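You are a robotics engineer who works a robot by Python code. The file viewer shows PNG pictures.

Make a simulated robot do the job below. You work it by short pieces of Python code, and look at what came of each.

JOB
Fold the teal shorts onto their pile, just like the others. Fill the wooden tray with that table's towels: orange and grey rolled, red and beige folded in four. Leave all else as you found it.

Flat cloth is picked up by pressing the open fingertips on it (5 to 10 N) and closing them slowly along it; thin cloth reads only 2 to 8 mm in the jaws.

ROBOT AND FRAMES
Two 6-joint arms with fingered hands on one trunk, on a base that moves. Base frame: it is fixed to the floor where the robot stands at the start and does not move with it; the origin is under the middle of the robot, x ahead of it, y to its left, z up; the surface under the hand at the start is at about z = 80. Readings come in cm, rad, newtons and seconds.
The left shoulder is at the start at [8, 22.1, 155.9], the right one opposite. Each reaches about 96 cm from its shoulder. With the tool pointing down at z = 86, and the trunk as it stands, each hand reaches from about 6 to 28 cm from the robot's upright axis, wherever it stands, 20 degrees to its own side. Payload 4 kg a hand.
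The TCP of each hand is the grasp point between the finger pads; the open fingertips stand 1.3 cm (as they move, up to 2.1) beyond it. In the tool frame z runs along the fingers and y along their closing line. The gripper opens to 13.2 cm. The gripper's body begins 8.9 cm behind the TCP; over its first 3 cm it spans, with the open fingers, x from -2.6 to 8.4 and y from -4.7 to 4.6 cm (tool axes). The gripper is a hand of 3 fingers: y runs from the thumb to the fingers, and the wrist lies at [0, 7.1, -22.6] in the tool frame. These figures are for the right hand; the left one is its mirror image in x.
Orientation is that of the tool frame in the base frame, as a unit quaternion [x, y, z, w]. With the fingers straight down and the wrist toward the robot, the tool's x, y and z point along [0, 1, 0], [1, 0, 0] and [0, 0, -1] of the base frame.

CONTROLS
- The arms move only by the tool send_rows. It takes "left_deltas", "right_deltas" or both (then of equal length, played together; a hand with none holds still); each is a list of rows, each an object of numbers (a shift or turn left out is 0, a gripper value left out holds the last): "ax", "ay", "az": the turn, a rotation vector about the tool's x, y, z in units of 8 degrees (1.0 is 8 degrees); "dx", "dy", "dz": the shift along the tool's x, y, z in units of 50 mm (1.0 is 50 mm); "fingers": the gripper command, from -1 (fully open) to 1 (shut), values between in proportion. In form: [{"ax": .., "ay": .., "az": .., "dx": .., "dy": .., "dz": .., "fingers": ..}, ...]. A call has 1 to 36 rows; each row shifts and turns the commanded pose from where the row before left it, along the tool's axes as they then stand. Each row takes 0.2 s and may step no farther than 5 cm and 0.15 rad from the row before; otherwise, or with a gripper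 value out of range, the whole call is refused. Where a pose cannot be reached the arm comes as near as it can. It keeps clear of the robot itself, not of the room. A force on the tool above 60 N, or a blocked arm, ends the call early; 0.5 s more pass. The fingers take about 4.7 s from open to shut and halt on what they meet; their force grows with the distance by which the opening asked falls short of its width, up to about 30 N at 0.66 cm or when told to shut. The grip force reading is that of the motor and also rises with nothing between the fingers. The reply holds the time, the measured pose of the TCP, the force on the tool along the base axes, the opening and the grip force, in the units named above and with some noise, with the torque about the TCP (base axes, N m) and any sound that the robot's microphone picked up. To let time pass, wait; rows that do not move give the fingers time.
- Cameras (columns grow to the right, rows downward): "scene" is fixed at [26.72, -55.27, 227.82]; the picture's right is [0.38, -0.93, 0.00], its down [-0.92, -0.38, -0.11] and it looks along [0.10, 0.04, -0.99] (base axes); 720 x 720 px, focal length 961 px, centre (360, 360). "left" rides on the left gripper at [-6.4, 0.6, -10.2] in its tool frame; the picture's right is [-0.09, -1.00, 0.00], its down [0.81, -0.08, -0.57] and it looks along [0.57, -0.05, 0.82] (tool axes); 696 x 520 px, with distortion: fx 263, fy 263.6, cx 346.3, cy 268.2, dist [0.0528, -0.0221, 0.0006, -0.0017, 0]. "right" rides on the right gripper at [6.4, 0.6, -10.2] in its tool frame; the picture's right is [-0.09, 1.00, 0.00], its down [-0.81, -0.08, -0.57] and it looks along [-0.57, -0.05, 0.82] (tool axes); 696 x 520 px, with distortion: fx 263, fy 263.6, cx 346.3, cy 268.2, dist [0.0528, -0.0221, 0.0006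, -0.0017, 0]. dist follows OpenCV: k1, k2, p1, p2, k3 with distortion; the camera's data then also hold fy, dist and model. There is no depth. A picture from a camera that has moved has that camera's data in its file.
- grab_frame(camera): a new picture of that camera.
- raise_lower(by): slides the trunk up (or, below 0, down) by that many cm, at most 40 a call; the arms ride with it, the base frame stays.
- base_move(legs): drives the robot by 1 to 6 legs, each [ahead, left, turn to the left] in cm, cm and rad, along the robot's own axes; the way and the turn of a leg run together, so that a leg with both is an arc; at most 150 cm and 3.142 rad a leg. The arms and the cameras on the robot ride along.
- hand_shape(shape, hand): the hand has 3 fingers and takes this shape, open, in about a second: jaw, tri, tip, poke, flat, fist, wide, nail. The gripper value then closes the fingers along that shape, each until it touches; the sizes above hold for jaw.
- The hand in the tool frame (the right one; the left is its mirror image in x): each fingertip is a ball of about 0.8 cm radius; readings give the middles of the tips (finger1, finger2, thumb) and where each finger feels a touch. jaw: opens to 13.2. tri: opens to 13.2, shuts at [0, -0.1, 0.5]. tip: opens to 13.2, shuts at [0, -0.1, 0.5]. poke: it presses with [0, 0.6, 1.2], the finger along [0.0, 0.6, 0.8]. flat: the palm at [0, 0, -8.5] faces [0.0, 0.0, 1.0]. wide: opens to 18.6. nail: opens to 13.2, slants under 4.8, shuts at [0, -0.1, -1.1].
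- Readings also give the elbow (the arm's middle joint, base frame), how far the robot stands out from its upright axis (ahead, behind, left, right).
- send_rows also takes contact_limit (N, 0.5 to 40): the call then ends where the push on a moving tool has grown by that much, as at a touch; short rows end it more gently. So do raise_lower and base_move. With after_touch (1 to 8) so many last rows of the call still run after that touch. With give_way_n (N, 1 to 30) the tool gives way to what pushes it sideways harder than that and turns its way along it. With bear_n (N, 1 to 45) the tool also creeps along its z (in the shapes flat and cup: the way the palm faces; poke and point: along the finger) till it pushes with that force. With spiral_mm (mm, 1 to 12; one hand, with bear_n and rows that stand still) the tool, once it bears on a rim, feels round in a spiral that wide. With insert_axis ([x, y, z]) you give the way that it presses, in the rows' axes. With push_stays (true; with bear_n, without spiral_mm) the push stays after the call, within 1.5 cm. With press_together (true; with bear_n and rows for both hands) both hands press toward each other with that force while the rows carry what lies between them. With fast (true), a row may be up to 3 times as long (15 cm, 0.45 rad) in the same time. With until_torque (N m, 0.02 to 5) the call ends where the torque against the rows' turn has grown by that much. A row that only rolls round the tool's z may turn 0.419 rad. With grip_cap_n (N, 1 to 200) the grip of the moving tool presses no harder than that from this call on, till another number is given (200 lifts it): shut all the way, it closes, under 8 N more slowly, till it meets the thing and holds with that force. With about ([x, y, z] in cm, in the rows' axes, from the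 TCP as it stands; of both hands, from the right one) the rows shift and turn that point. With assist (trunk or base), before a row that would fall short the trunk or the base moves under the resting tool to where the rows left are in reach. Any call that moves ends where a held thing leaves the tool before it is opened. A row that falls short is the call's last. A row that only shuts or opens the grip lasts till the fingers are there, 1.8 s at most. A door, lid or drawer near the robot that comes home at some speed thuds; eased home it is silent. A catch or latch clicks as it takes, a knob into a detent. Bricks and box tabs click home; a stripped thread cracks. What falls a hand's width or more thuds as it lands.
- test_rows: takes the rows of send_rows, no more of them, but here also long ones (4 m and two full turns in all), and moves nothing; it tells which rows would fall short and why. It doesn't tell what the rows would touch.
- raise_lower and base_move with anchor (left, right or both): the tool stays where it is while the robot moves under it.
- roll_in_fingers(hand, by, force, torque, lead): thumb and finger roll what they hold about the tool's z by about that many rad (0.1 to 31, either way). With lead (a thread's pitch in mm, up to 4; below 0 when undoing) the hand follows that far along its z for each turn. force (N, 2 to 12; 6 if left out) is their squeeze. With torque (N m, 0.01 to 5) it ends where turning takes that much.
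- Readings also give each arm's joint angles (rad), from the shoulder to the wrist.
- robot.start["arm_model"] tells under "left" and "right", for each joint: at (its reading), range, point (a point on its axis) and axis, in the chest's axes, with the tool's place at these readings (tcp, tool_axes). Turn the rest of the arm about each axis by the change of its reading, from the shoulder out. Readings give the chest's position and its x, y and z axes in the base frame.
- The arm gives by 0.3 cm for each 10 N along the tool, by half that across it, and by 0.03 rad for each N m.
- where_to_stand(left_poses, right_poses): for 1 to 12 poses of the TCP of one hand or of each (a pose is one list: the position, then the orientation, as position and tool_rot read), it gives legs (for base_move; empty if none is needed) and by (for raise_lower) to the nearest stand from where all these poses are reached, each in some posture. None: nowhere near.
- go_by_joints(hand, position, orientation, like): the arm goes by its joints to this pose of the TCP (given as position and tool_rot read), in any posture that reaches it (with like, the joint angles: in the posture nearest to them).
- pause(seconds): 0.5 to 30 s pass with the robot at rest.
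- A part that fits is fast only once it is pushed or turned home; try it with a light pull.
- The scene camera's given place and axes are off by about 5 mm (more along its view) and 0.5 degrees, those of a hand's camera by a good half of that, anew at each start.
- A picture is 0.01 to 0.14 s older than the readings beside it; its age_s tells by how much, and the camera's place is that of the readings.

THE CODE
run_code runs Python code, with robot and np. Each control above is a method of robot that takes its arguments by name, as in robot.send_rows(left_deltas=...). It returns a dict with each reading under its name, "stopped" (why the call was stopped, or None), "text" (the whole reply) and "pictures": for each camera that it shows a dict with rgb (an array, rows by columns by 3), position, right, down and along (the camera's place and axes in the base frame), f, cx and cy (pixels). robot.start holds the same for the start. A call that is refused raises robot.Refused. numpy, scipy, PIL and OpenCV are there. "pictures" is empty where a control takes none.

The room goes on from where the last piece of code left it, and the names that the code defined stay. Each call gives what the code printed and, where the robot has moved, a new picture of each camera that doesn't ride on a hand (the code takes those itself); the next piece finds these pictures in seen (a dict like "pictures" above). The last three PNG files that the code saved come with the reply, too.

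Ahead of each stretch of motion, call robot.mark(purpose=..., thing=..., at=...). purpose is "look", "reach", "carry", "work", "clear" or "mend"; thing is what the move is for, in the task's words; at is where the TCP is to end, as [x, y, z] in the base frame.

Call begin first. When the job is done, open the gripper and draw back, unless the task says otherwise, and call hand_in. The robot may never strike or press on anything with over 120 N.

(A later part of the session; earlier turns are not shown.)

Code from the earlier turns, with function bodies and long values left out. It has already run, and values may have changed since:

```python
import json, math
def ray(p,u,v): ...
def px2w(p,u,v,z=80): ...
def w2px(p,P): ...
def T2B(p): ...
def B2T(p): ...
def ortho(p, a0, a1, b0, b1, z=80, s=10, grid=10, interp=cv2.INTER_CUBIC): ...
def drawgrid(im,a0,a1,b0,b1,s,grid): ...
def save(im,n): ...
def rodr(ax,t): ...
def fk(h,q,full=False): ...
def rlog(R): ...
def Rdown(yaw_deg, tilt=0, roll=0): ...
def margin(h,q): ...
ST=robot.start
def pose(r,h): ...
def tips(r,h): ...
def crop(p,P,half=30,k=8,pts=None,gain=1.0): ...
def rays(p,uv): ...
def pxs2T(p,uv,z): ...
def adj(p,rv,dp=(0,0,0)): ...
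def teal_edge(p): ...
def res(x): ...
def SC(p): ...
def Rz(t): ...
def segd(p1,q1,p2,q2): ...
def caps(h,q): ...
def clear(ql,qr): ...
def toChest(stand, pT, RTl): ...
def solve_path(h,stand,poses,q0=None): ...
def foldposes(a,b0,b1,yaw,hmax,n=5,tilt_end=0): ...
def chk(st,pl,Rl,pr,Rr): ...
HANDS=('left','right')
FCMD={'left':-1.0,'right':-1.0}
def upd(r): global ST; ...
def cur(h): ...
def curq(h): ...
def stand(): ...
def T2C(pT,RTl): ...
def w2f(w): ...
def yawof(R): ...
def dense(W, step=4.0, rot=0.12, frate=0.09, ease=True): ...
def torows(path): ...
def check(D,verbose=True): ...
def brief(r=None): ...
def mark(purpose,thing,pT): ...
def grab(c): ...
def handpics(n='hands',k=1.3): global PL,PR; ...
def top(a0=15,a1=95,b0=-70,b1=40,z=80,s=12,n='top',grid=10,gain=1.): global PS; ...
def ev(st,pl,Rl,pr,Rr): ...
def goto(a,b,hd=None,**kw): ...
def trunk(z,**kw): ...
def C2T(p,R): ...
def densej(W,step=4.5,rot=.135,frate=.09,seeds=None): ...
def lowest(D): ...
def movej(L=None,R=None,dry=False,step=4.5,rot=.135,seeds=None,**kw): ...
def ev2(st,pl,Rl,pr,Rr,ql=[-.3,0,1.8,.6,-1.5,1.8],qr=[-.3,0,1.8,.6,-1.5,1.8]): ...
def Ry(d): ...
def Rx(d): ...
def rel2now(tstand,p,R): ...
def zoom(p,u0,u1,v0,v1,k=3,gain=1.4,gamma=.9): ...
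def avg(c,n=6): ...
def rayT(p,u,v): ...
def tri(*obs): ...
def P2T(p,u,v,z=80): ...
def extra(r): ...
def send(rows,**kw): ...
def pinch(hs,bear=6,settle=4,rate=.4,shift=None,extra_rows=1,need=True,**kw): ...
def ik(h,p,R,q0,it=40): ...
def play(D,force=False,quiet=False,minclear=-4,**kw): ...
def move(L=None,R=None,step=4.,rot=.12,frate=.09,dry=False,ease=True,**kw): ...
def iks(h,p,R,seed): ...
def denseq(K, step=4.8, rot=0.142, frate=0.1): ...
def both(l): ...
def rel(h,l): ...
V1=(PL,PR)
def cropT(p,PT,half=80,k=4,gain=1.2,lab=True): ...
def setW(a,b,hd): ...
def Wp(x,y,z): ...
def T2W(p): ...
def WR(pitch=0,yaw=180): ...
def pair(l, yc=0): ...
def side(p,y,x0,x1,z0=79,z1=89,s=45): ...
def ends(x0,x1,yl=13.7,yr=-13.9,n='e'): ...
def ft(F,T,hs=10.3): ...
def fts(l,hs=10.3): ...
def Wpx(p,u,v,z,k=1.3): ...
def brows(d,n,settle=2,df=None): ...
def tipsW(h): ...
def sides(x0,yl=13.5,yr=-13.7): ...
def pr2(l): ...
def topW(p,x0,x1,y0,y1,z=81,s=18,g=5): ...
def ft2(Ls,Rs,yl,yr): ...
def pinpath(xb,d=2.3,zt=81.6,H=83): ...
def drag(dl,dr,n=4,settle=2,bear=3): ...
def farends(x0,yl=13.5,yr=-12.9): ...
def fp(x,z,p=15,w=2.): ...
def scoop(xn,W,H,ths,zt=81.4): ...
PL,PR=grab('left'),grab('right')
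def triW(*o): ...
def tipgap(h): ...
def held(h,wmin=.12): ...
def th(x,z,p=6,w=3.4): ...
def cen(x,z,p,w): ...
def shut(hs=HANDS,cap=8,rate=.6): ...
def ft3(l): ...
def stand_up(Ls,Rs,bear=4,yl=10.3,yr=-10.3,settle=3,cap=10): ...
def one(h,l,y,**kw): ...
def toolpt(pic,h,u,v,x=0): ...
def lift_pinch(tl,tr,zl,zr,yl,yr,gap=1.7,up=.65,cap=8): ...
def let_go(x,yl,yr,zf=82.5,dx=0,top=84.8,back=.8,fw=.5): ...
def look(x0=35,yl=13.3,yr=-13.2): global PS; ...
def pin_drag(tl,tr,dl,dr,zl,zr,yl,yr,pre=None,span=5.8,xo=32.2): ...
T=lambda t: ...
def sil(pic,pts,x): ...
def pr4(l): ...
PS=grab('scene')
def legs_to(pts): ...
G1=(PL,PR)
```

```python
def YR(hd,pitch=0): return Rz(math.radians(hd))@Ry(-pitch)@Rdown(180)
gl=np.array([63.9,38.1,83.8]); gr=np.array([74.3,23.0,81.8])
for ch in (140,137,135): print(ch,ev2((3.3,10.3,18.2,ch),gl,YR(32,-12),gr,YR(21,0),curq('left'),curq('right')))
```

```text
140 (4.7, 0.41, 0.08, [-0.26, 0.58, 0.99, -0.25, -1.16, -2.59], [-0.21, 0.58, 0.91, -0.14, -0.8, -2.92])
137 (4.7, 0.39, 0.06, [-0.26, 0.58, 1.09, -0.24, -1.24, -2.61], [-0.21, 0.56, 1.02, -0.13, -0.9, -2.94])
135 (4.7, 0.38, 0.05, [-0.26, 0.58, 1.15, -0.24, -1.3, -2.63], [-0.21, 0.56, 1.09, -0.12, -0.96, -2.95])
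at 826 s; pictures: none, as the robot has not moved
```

```python
mark('reach','grey towel',gl)
move(L=[(gl+[0,0,3.5],YR(32,-12),3.0)],R=[(gr+[0,0,3.5],YR(21,0),3.0)],step=3)
handpics('h'); G2=(PL,PR)
save(np.hstack([zoom(PL,250,470,130,320,4,1.5),zoom(PR,250,470,130,320,4,1.5)]),'z')
```

```text
7 rows {'left': 'err 0.00@0 marg 0.08 jump 0.12 zlink 106 q [-0.26, 0.57, 1.13, -0.24, -1.27, -2.62]', 'right': 'err 0.00@0 marg 0.06 jump 0.13 zlink 106 q [-0.21, 0.55, 1.07, -0.13, -0.93, -2.94]'} clear 4.7@7
L [63.8 38.3 87.3] yaw -148 z [-0.18 -0.11 -0.98] w 3.08 g 0.1 F [1.1 0.3 0.4] tipz [87.2 87.3 86.4]
R [74.2 23.1 85.3] yaw -159 z [ 0. -0. -1.] w 3.04 g 0.1 F [-0.1 -0.2  2. ] tipz [84.9 84.8 85. ]
t 828.3 stand [  3.3  10.3  18.2 139.9] stopped: None
at 828 s; pictures: scene, h.png, z.png
```

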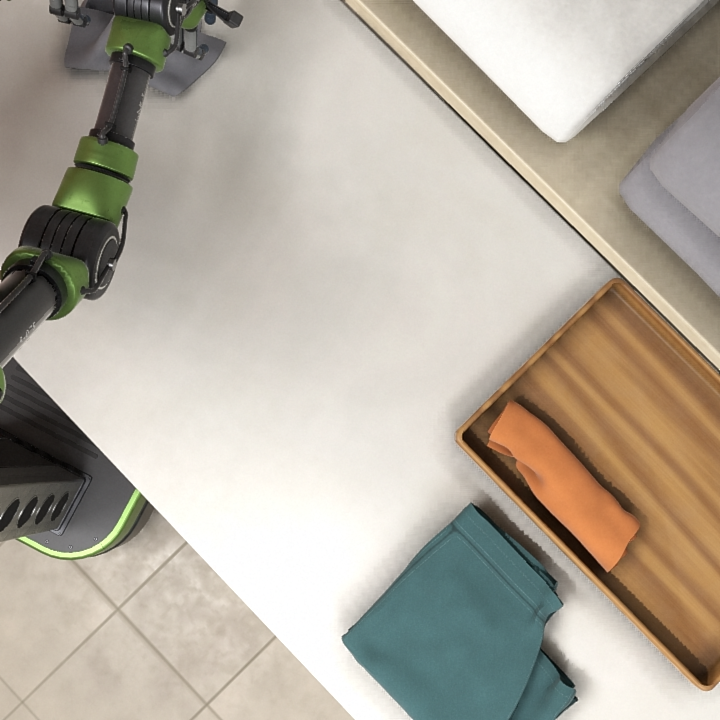

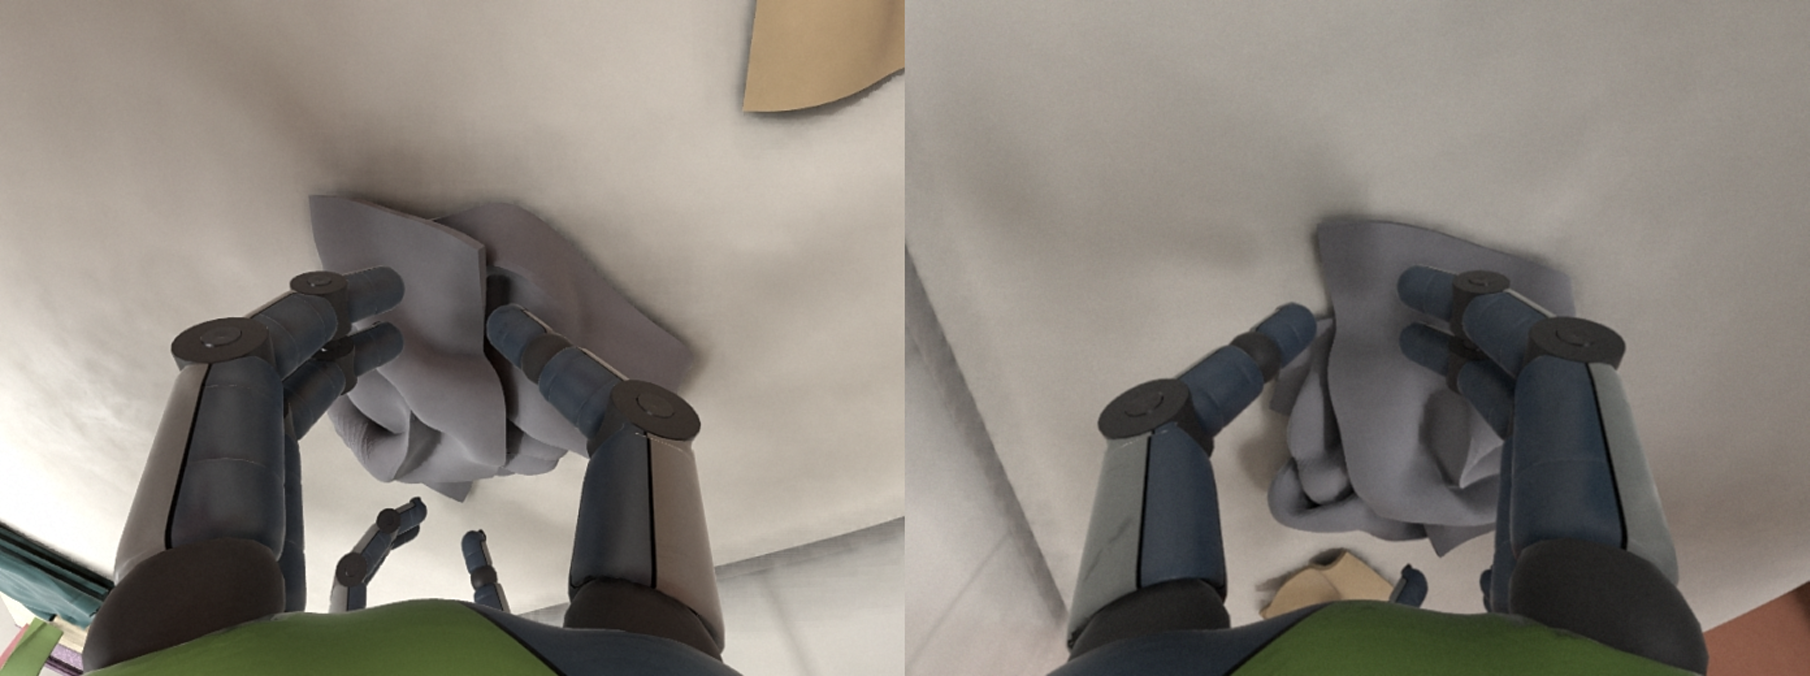

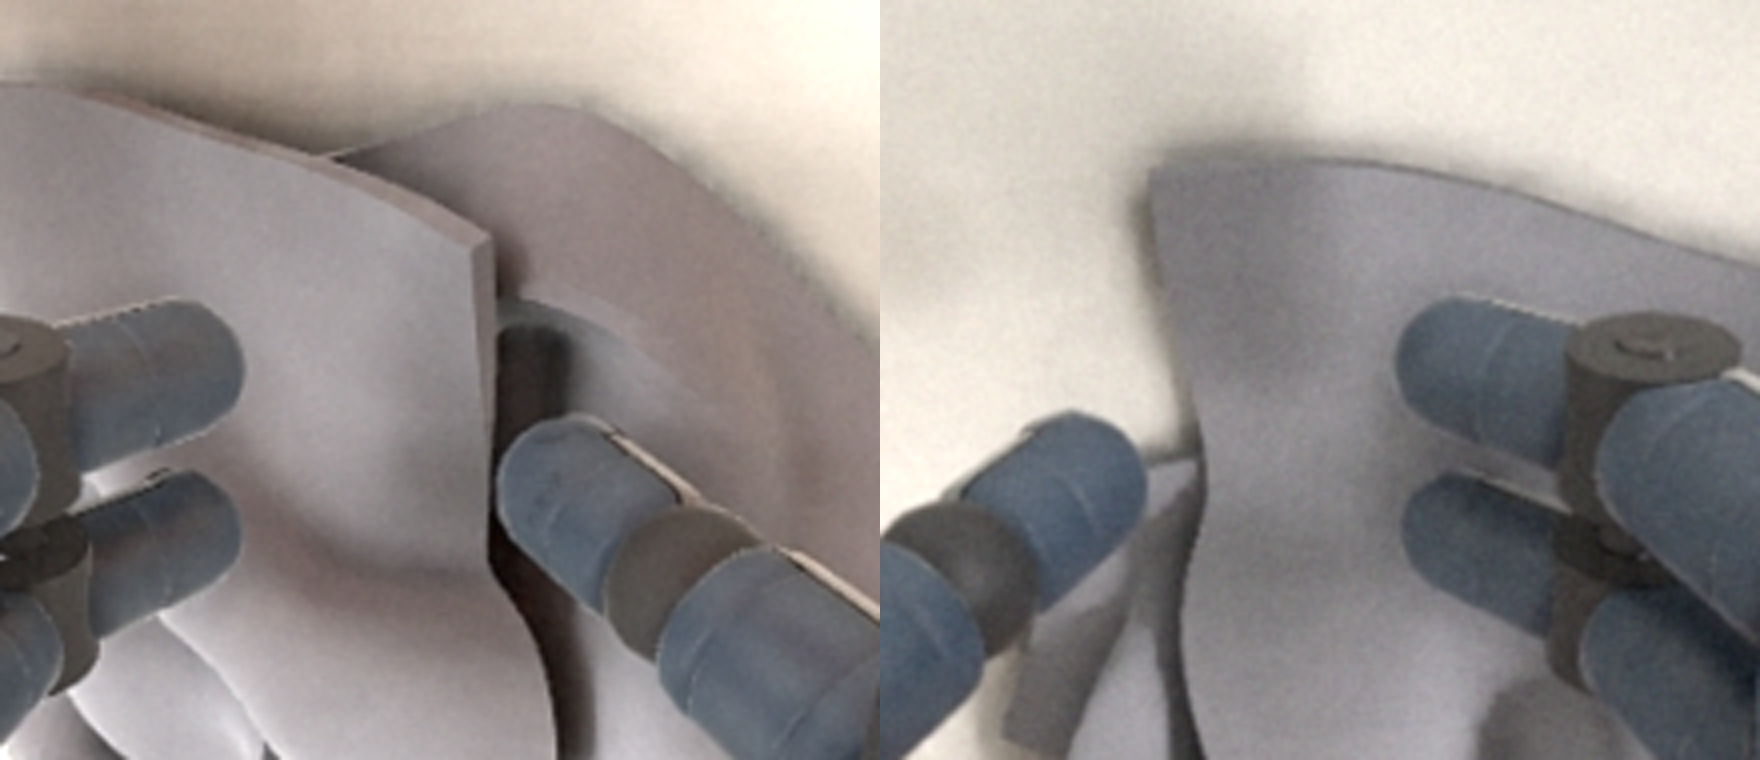

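```python
print('corner',tri((G2[0],250+475/4,130+245/4),(G1[0],250+403/4,160+150/4)))
print('kink',tri((G2[0],372,272.5),(G1[0],363.7,242.5)))
print('ridge',tri((G2[0],376,204.5),(G1[0],358,200)))
print('dark',tri((G2[0],250+560/4,130+335/4),(G1[0],250+472/4,160+175/4)))
print('Rc',tri((G2[1],250+268/4,130+172/4),(G1[1],250+105/4,140+65/4)))
print('R bump',tri((G2[1],250+323/4,130+470/4),(G1[1],250+158/4,140+245/4)), tri((G2[1],250+310/4,130+380/4),(G1[1],250+150/4,140+205/4)))
for h in HANDS: print(np.array([cur(h)[0]+cur(h)[1]@np.array(x) for x in ST[h+'_fingertips']]).round(1))
```

```text
corner (array([62.9, 40.2, 84.3]), [0.02, 0.02])
kink (array([66.5, 36. , 83.4]), [0.06, 0.06])
ridge (array([63.5, 40.4, 85.1]), [0.16, 0.16])
dark (array([64.1, 40.8, 86.2]), [0.09, 0.09])
Rc (array([76.5, 21.5, 80.1]), [0.01, 0.01])
R bump (array([74.6, 25.5, 80.8]), [0.09, 0.09]) (array([75.1, 24.9, 79.5]), [0.09, 0.09])
[[61.2 38.  87.2]
 [62.5 36.1 87.3]
 [65.7 39.4 86.4]]
[[72.5 21.1 84.9]
 [71.7 23.5 84.8]
 [76.4 24.  85. ]]
at 828 s; pictures: none, as the robot has not moved
```

```python
n_=np.array([.8,.6,0])
gl=np.array([63.8,38.2,83.7])-.25*n_
move(L=[(gl,)],R=[([74.3,23.0,81.75],)],step=1.5,quiet=True)
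print(ST['left_wrist_force'],ST['right_wrist_force'])
handpics('h0')
move(L=[(gl-.6*n_,None,0.)],frate=.07,quiet=True,grip_cap_n=10)
shut(['left'],cap=10)
pinch(['right'],bear=6,settle=3,need=False,grip_cap_n=12); print([tipgap(h) for h in HANDS])
handpics('h')
```

```text
[0.8, -0.2, 0.9] [-0.5, 0.6, 3.5]
L [63.6 38.  83.7] yaw -148 z [-0.18 -0.11 -0.98] w 2.22 g 0.1 F [0.9 0.2 0.6] tipz [83.6 83.6 83.1]
R [74.3 23.  81.8] yaw -159 z [ 0. -0. -1.] w 3.04 g 0.2 F [-0.7  0.3  4. ] tipz [81.3 81.3 81.4]
t 830.3 stand [  3.3  10.3  18.2 139.9] stopped: stopped in row 2 (left hand): the held thing left the tool; the commanded pose is now the measured one
  | stopped in row 2 (left hand): the held thing left the tool; the commanded pose is now the measured one
Traceback (most recent call last):
  File "code248", line 6, in <module>
    move(L=[(gl-.6*n_,None,0.)],frate=.07,quiet=True,grip_cap_n=10)
    ~~~~^^^^^^^^^^^^^^^^^^^^^^^^^^^^^^^^^^^^^^^^^^^^^^^^^^^^^^^^^^^
  File "code50", line 19, in move
    return play(D,**kw)
  File "code50", line 10, in play
    r=send(rows,**kw)
  File "code39", line 11, in send
    if not ('contact_limit' in kw and r['stopped']): raise RuntimeError('call ended early: '+str(r['stopped']))
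                                                     ^^^^^^^^^^^^^^^^^^^^^^^^^^^^^^^^^^^^^^^^^^^^^^^^^^^^^^^^^^
RuntimeError: call ended early: stopped in row 2 (left hand): the held thing left the tool; the commanded pose is now the measured one
at 830 s; pictures: scene, h0.png
```

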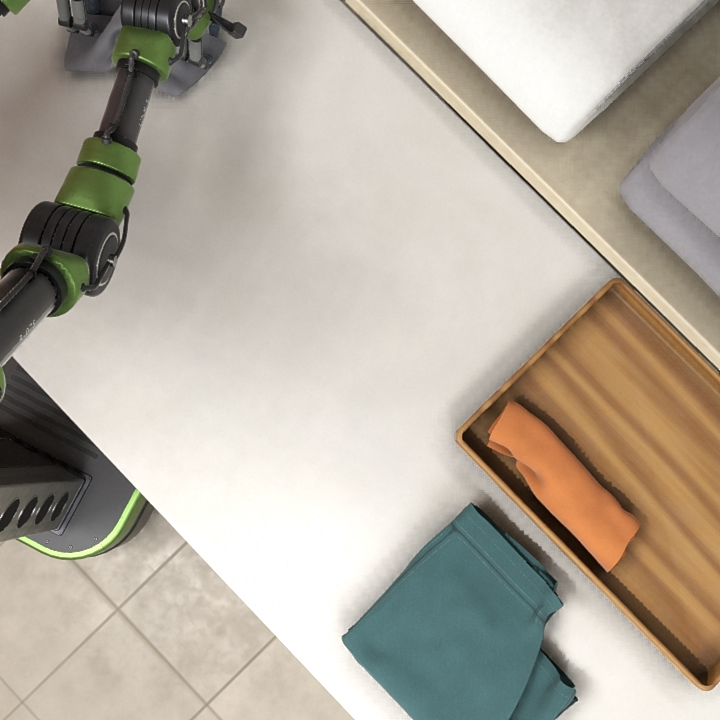

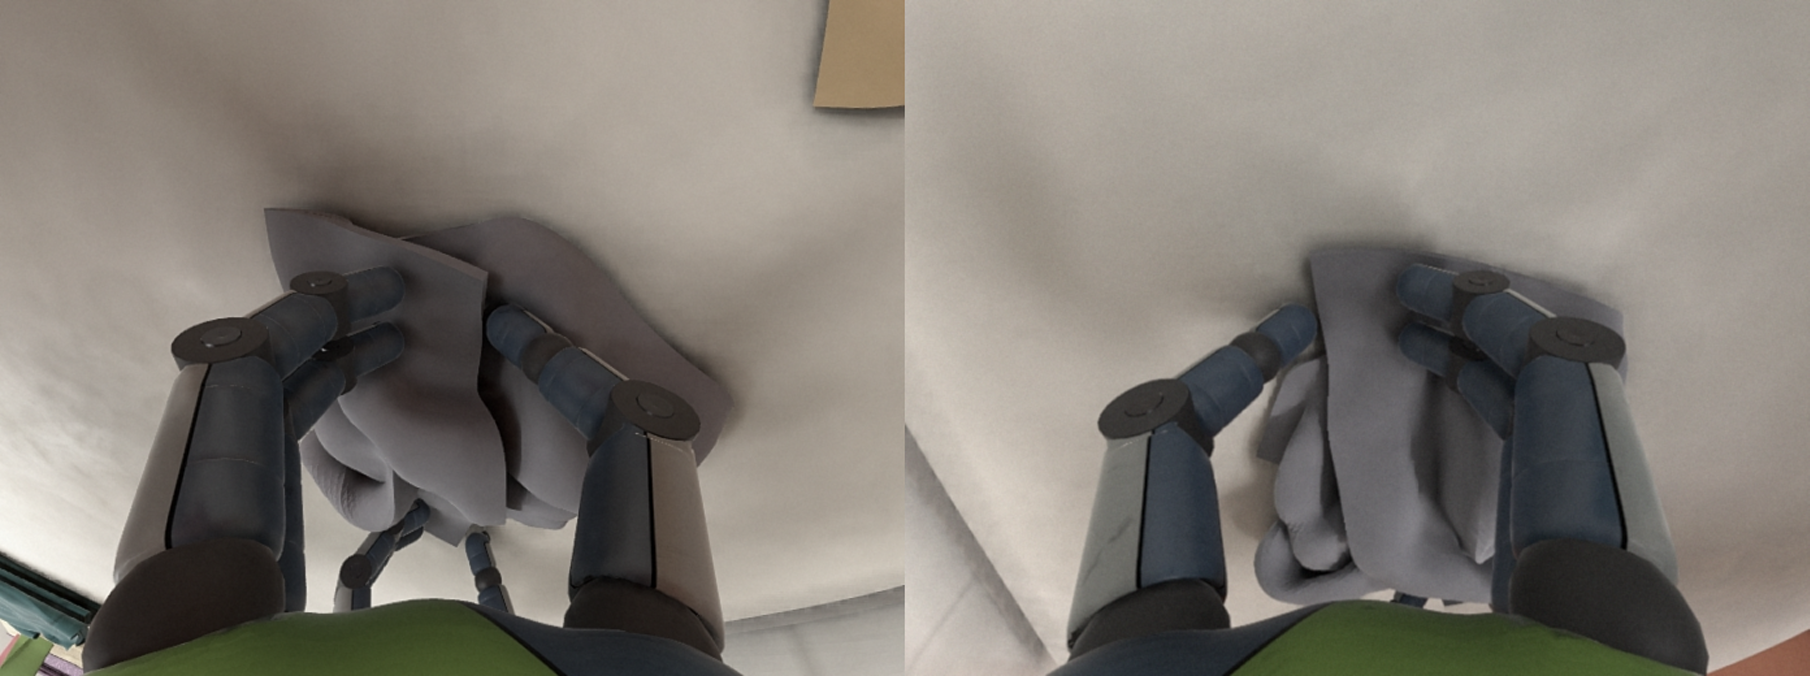

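```python
handpics('h'); save(np.hstack([zoom(PL,270,450,150,330,4,1.7),zoom(PR,250,430,150,330,4,1.5)]),'z'); print(FCMD, ST['left_gripper_width'])
print('corner',tri((PL,480/1.3,272/1.3),(G2[0],250+475/4,130+245/4)))
```

```text
{'left': 1.0, 'right': 0.5454545454545454} 2.22
corner (array([63.5, 38.7, 79.4]), [0.11, 0.11])
at 830 s; pictures: h.png, z.png
```

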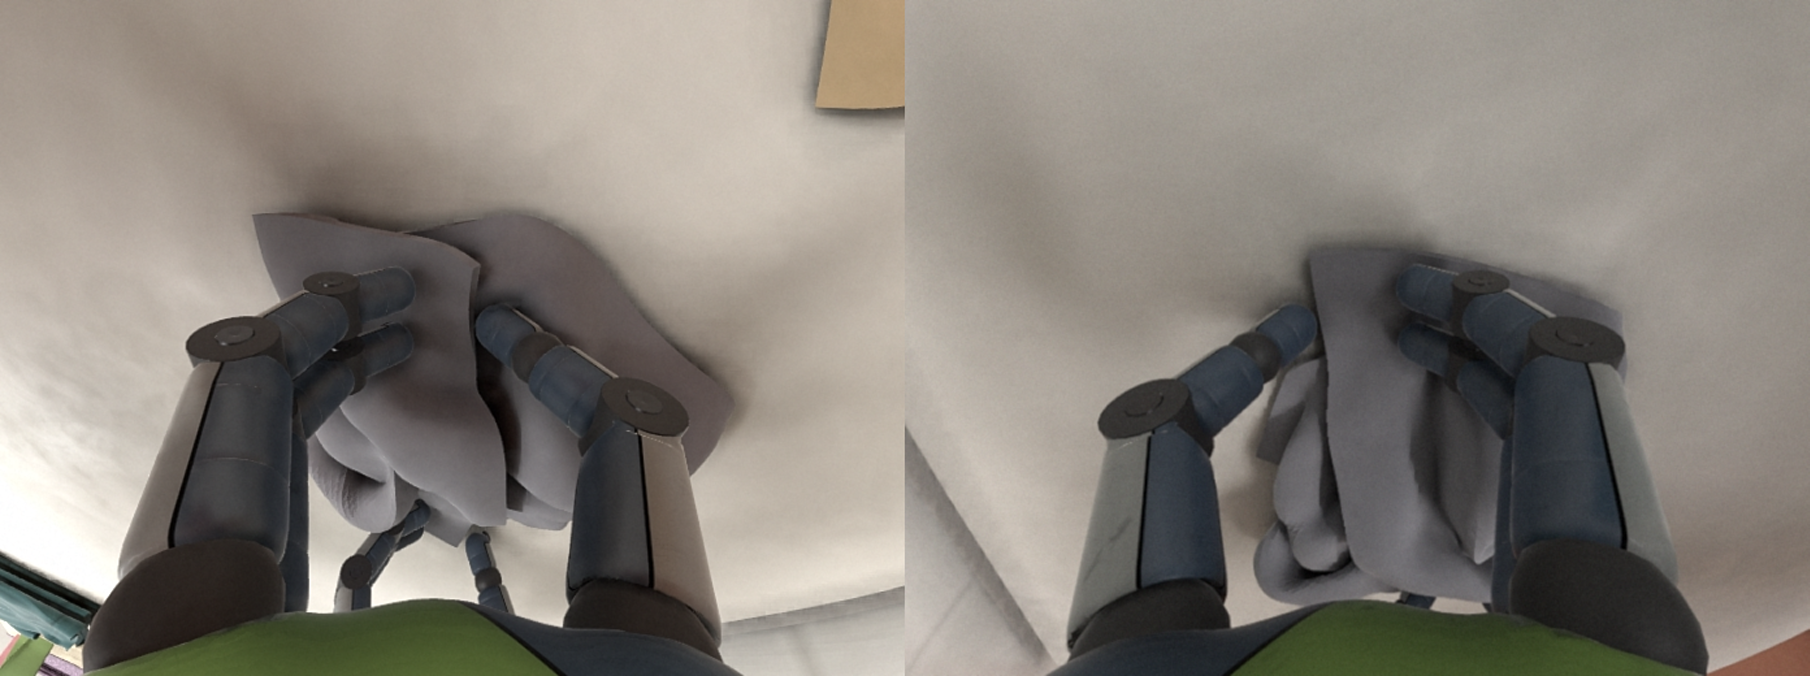

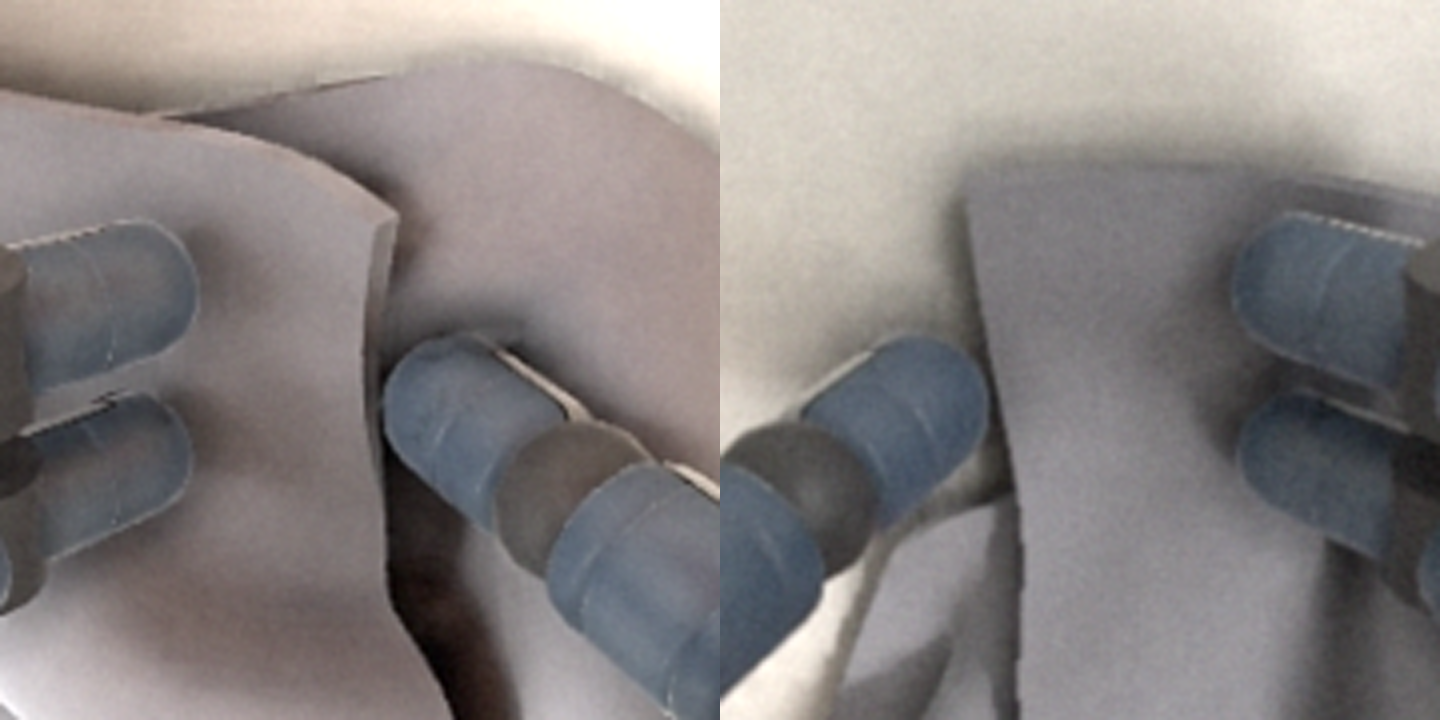

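```python
FCMD['left']=w2f(2.25)
p0=cur('left')[0]
mark('reach','grey towel',p0)
def tryn(f,n=3):
    for i in range(n):
        try: return f()
        except RuntimeError as e:
            if 'left the tool' not in str(e): raise
            for h in HANDS:
                if ST[h+'_grip_force']<2: FCMD[h]=w2f(ST[h+'_gripper_width'])
    raise RuntimeError('kept stopping')
tryn(lambda: move(L=[(p0+[0,0,-.35]+.15*n_,YR(32,-24),2.25)],quiet=True,grip_cap_n=10))
handpics('h0')
tryn(lambda: move(L=[(p0+[0,0,-.35]-.5*n_,None,0.6)],frate=.06,quiet=True,grip_cap_n=10))
handpics('h1'); brief()
```

```text
L [63.3 37.7 83.3] yaw -148 z [-0.34 -0.21 -0.91] w 0.66 g 0.1 F [1.2 0.3 0.6] tipz [83.3 83.3 82.4]
R [74.3 23.  81.8] yaw -159 z [ 0. -0. -1.] w 3.04 g 0.0 F [-0.9 -0.   3.5] tipz [81.2 81.3 81.4]
t 834.2 stand [  3.3  10.3  18.2 139.9] stopped: None
at 834 s; pictures: scene, h0.png, h1.png
```

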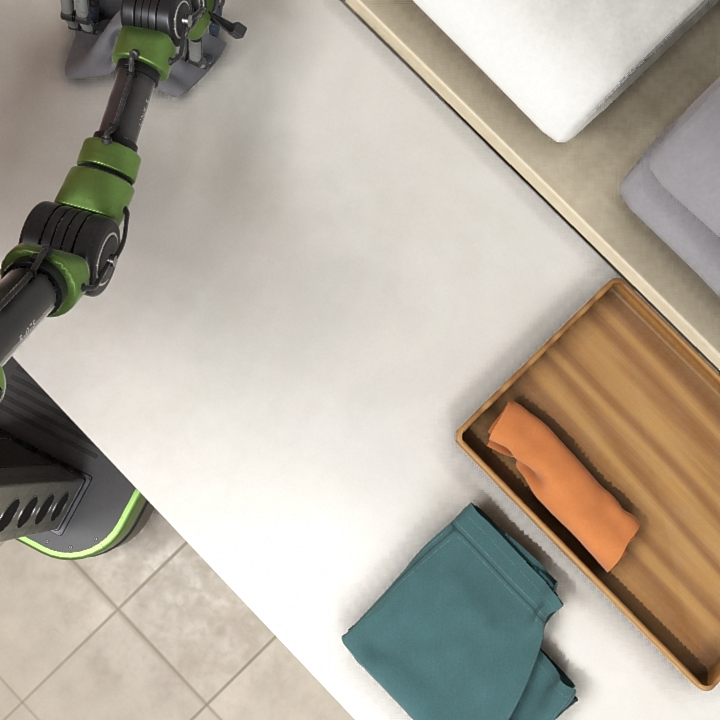

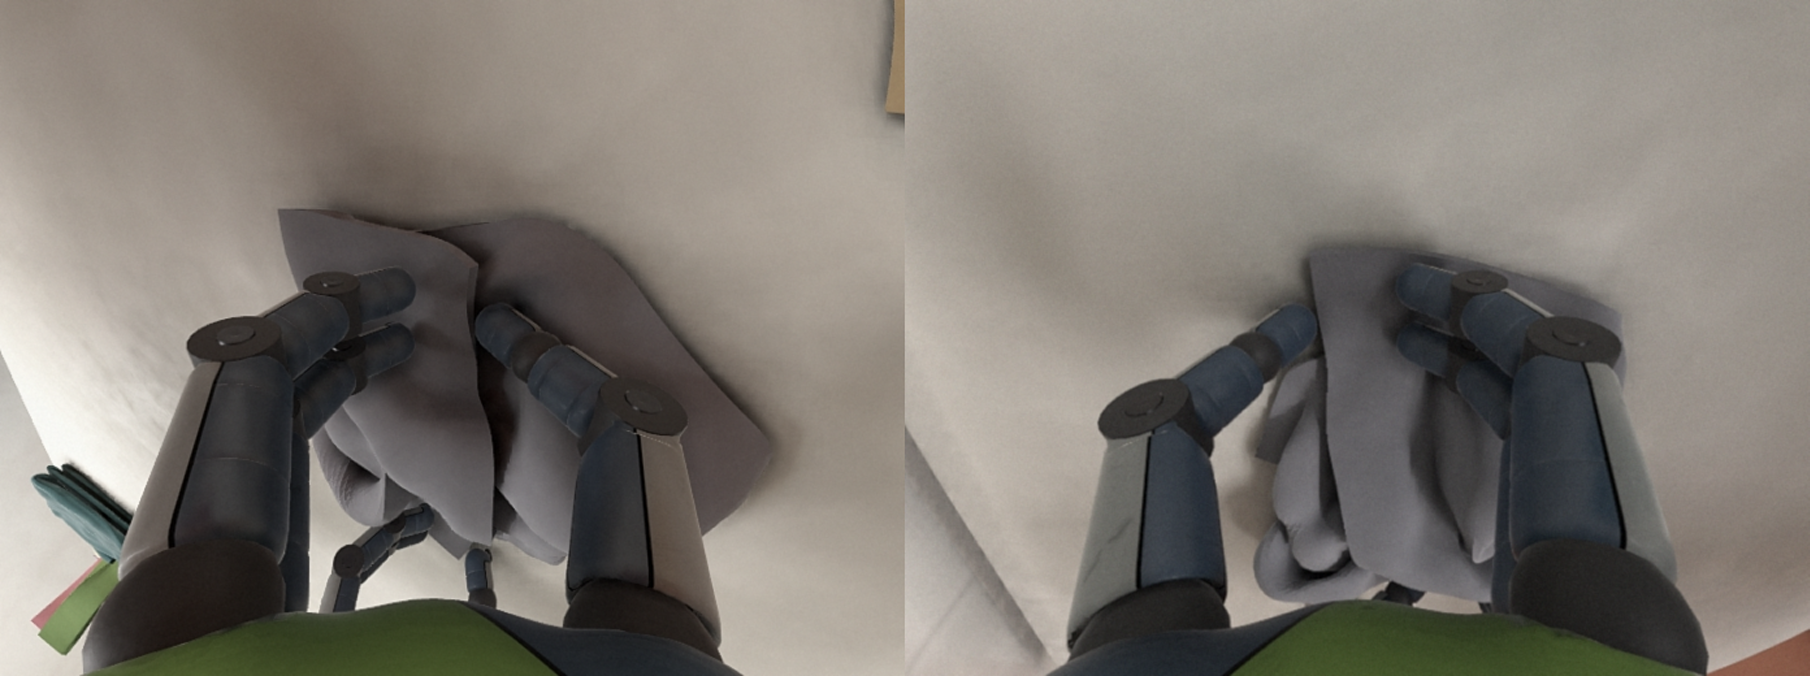

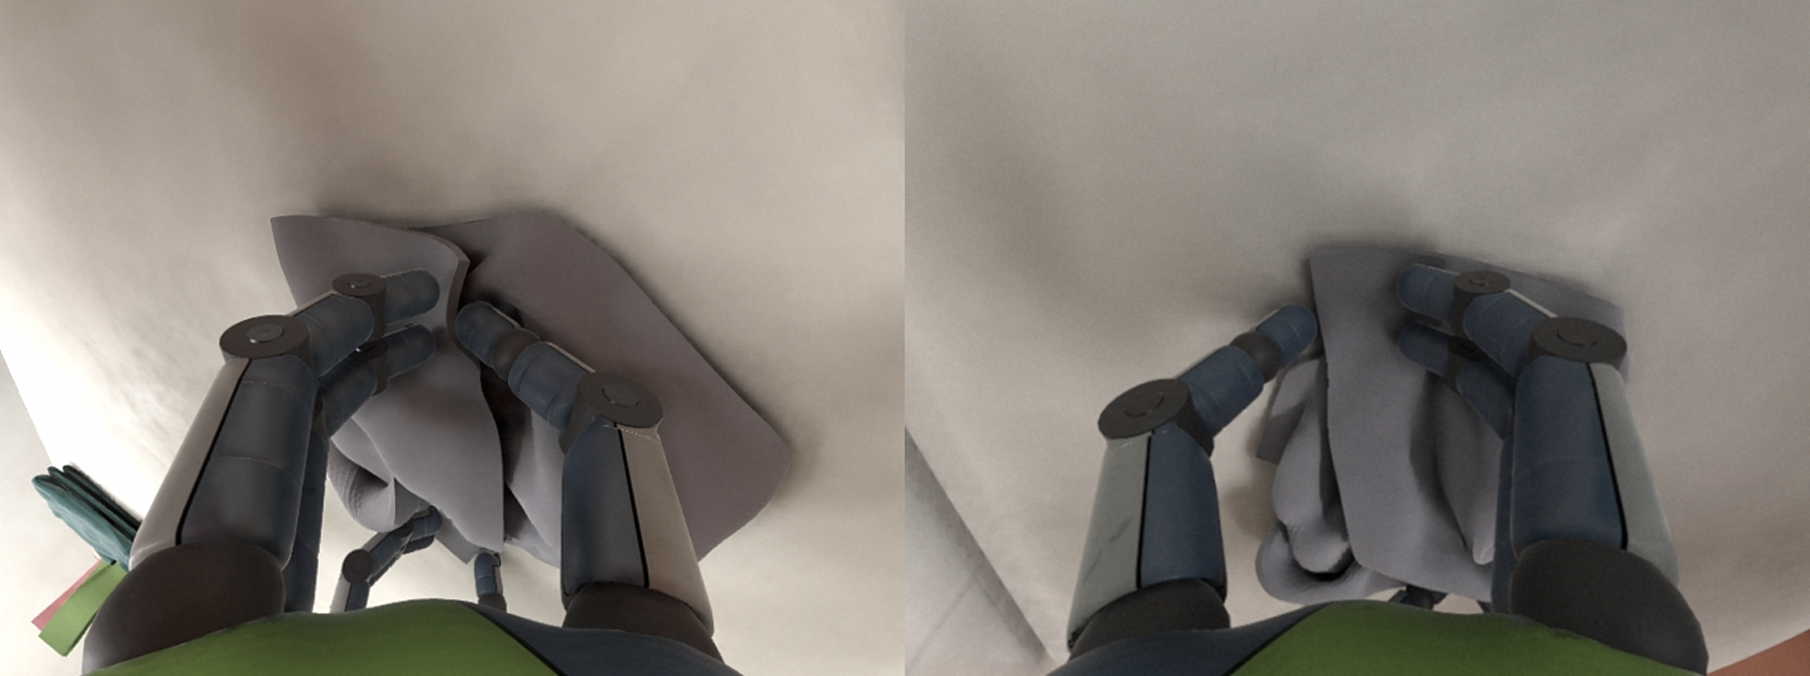

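```python
save(zoom(PL,290,420,170,300,7,1.9),'z'); print([k for k in ST if 'touch' in k], ST['text'][:900])
```

```text
[] t: 834.2
left_position: [73.05, 9.47, 83.3]
left_tool_rot: [0.741, -0.639, -0.135, 0.157]
left_wrist_force: [1.2, -0.2, 0.6]
left_ft_torque: [0.05, 0.18, -0.02]
left_gripper_width: 0.66
left_grip_force: 0.1
left_shape: jaw
left_fingertips: [[-1.24, 1.1, 0.52], [1.27, 1.09, 0.51], [0.02, -1.21, 0.4]]
left_joint angles: [-0.232, 0.714, 0.0, 0.764, -0.134, -1.225, -2.646]
left_elbow: [43.4, 20.5, 114.0]
right_position: [77.33, -8.36, 81.76]
right_tool_rot: [-0.693, 0.721, -0.001, -0.001]
right_wrist_force: [-0.8, 0.3, 3.5]
right_ft_torque: [0.0, -0.03, -0.03]
right_gripper_width: 3.04
right_grip_force: 0.0
right_shape: jaw
right_fingertips: [[1.16, 2.27, 0.53], [-1.23, 2.28, 0.49], [-0.07, -2.35, 0.34]]
right_joint angles: [-0.209, 0.552, 0.0, 0.972, -0.145, -0.836, -2.922]
right_elbow: [36.2, -12.1, 110.0]
left joints allow a turn about the tool's z of: [0.175, -0.524]
trunk travel left (d
at 834 s; pictures: z.png
```

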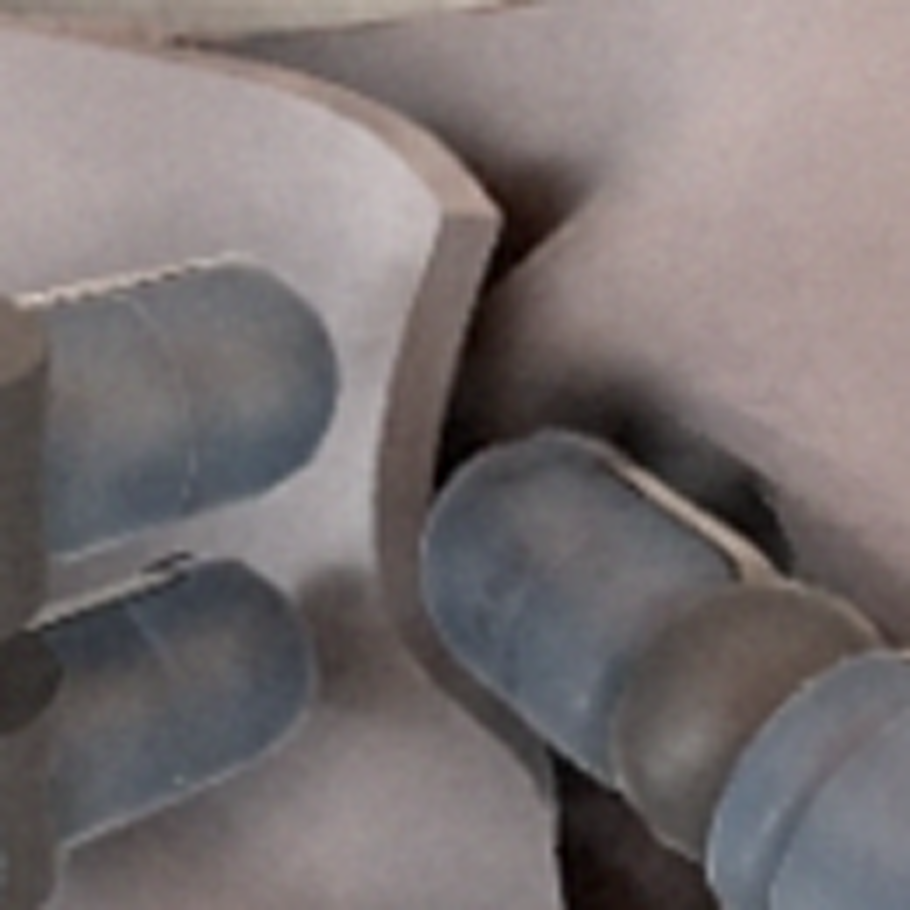

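```python
p0=cur('left')[0]
tryn(lambda: move(L=[(p0+[0,0,-.55]+.15*n_,YR(32,-16),0.6)],quiet=True,grip_cap_n=10))
tryn(lambda: shut(['left'],cap=10))
tryn(lambda: pinch(['right'],bear=6,settle=3,need=False,grip_cap_n=12)); print([tipgap(h) for h in HANDS])
handpics('h'); save(np.hstack([zoom(PL,290,420,170,300,6,1.9),zoom(PR,280,410,170,300,6,1.6)]),'z')
```

```text
L [63.4 37.7 82.9] yaw -148 z [-0.24 -0.15 -0.96] w 0.27 g 10.1 F [1.4 0.1 0.5] tipz [82.8 82.6 82.7]
R [74.3 23.  81.8] yaw -159 z [ 0. -0. -1.] w 2.92 g 0.1 F [-0.7 -0.1  4.1] tipz [81.4 81.2 81.4]
t 836.4 stand [  3.3  10.3  18.2 139.9] stopped: None
[0.85]
L [63.3 37.7 82.9] yaw -148 z [-0.24 -0.15 -0.96] w 0.27 g 9.6 F [1.3 0.3 0.7] tipz [82.8 82.6 82.7]
R [74.3 23.  81.5] yaw -159 z [ 0. -0. -1.] w 1.21 g 11.9 F [-2.  -0.6  6.7] tipz [81.2 81.1 81.3]
t 840.0 stand [  3.3  10.3  18.2 139.9] stopped: None
[0.8500000000000001, 1.9250000000000003]
at 840 s; pictures: scene, h.png, z.png
```

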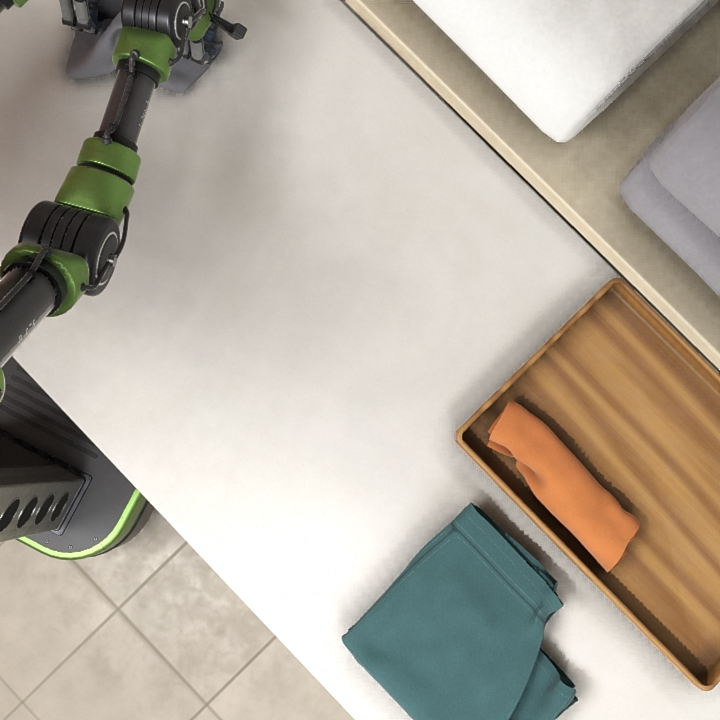

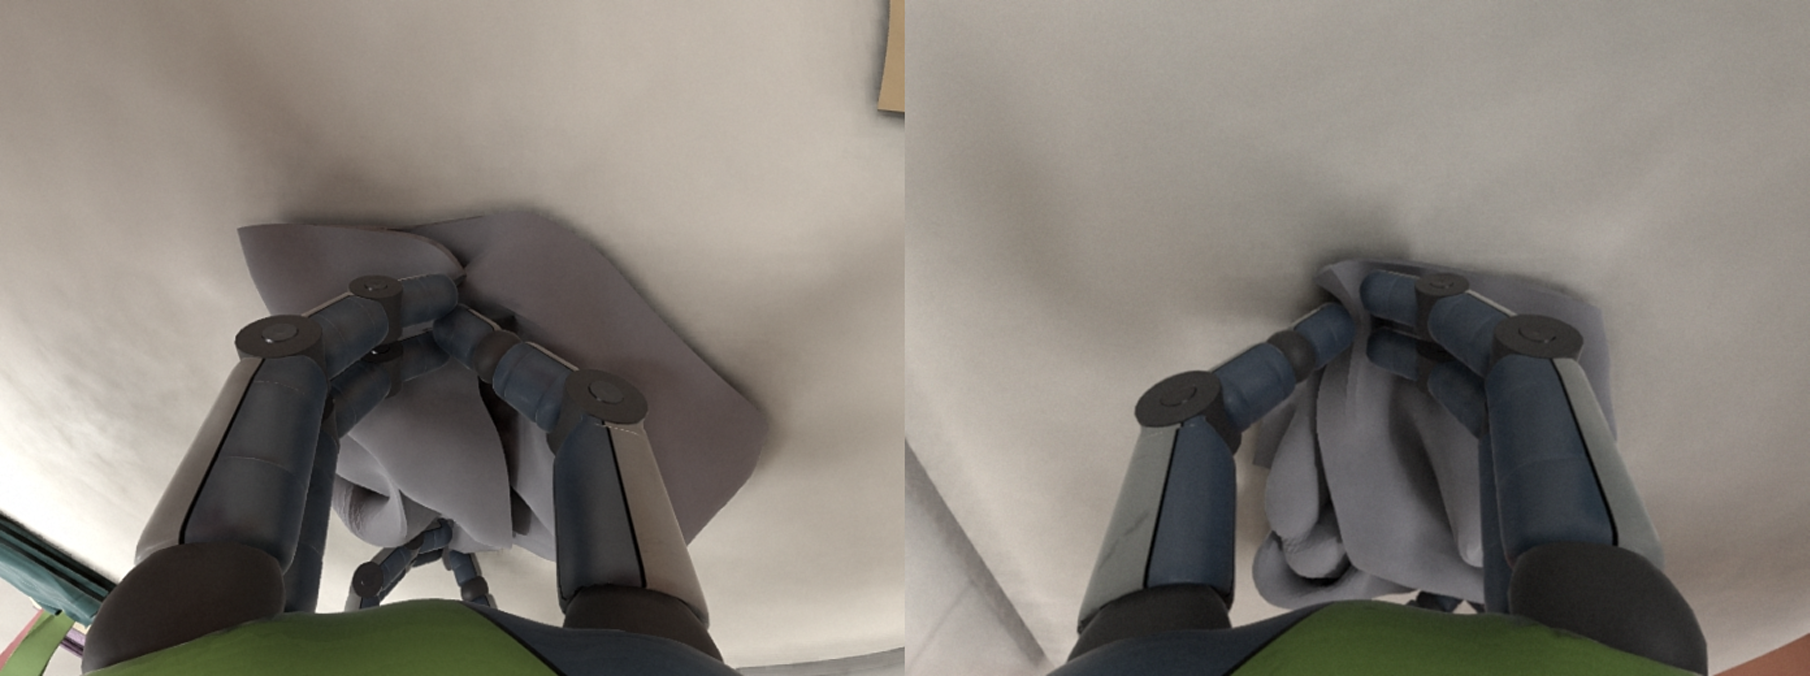

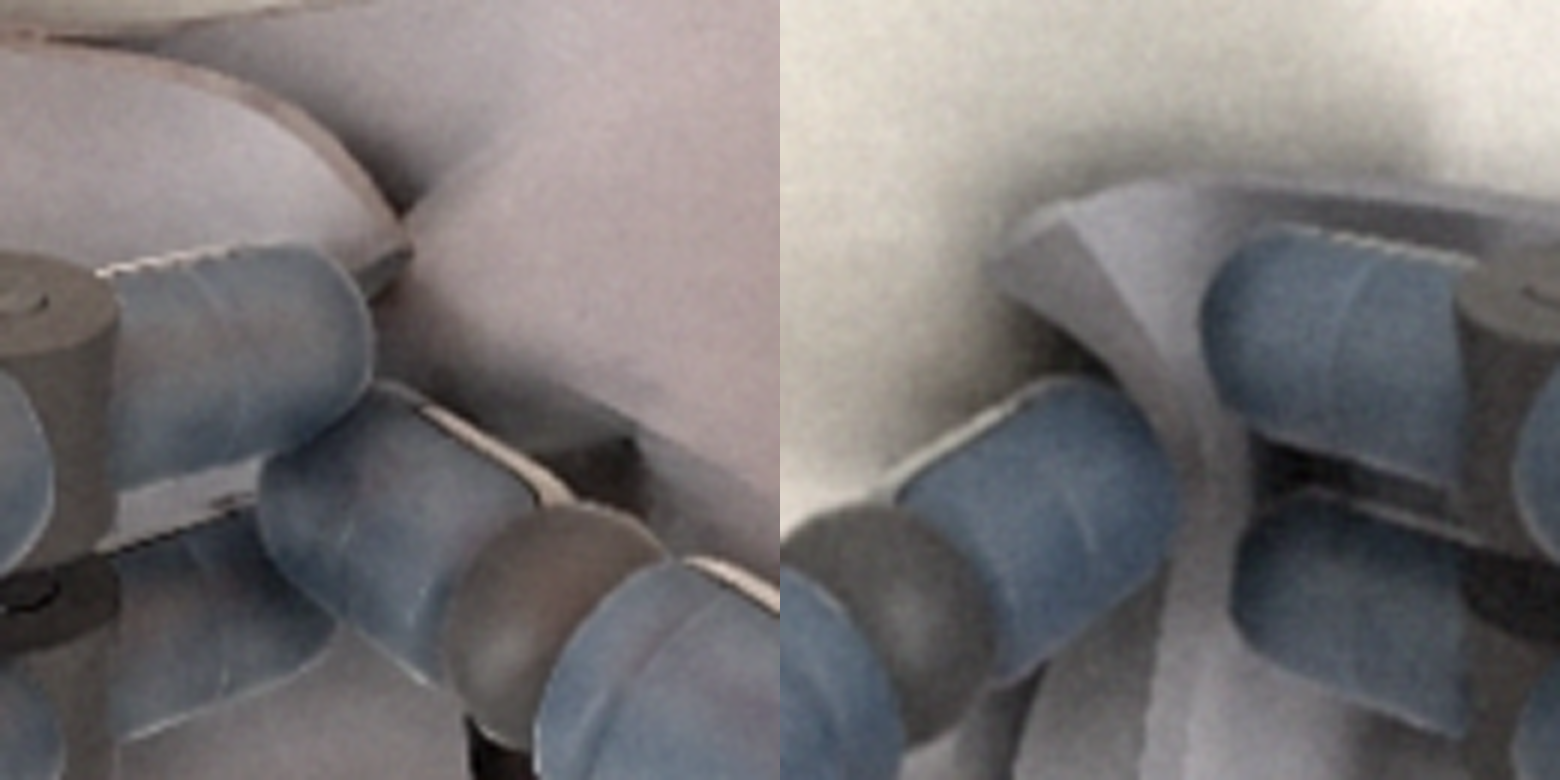

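```python
mark('mend','grey towel',[63.3,38.6,85])
move(L=[([63.6,38.4,85.2],YR(32,-22),1.5),([63.6,38.7,85.8],YR(32,-28),3.4)],quiet=True)
handpics('h'); G3=(PL,PR); save(np.hstack([zoom(PL,250,450,140,320,5,1.9),zoom(PR,250,450,340,520,5,1.6)]),'z')
```

```text
at 842 s; pictures: scene, h.png, z.png
```

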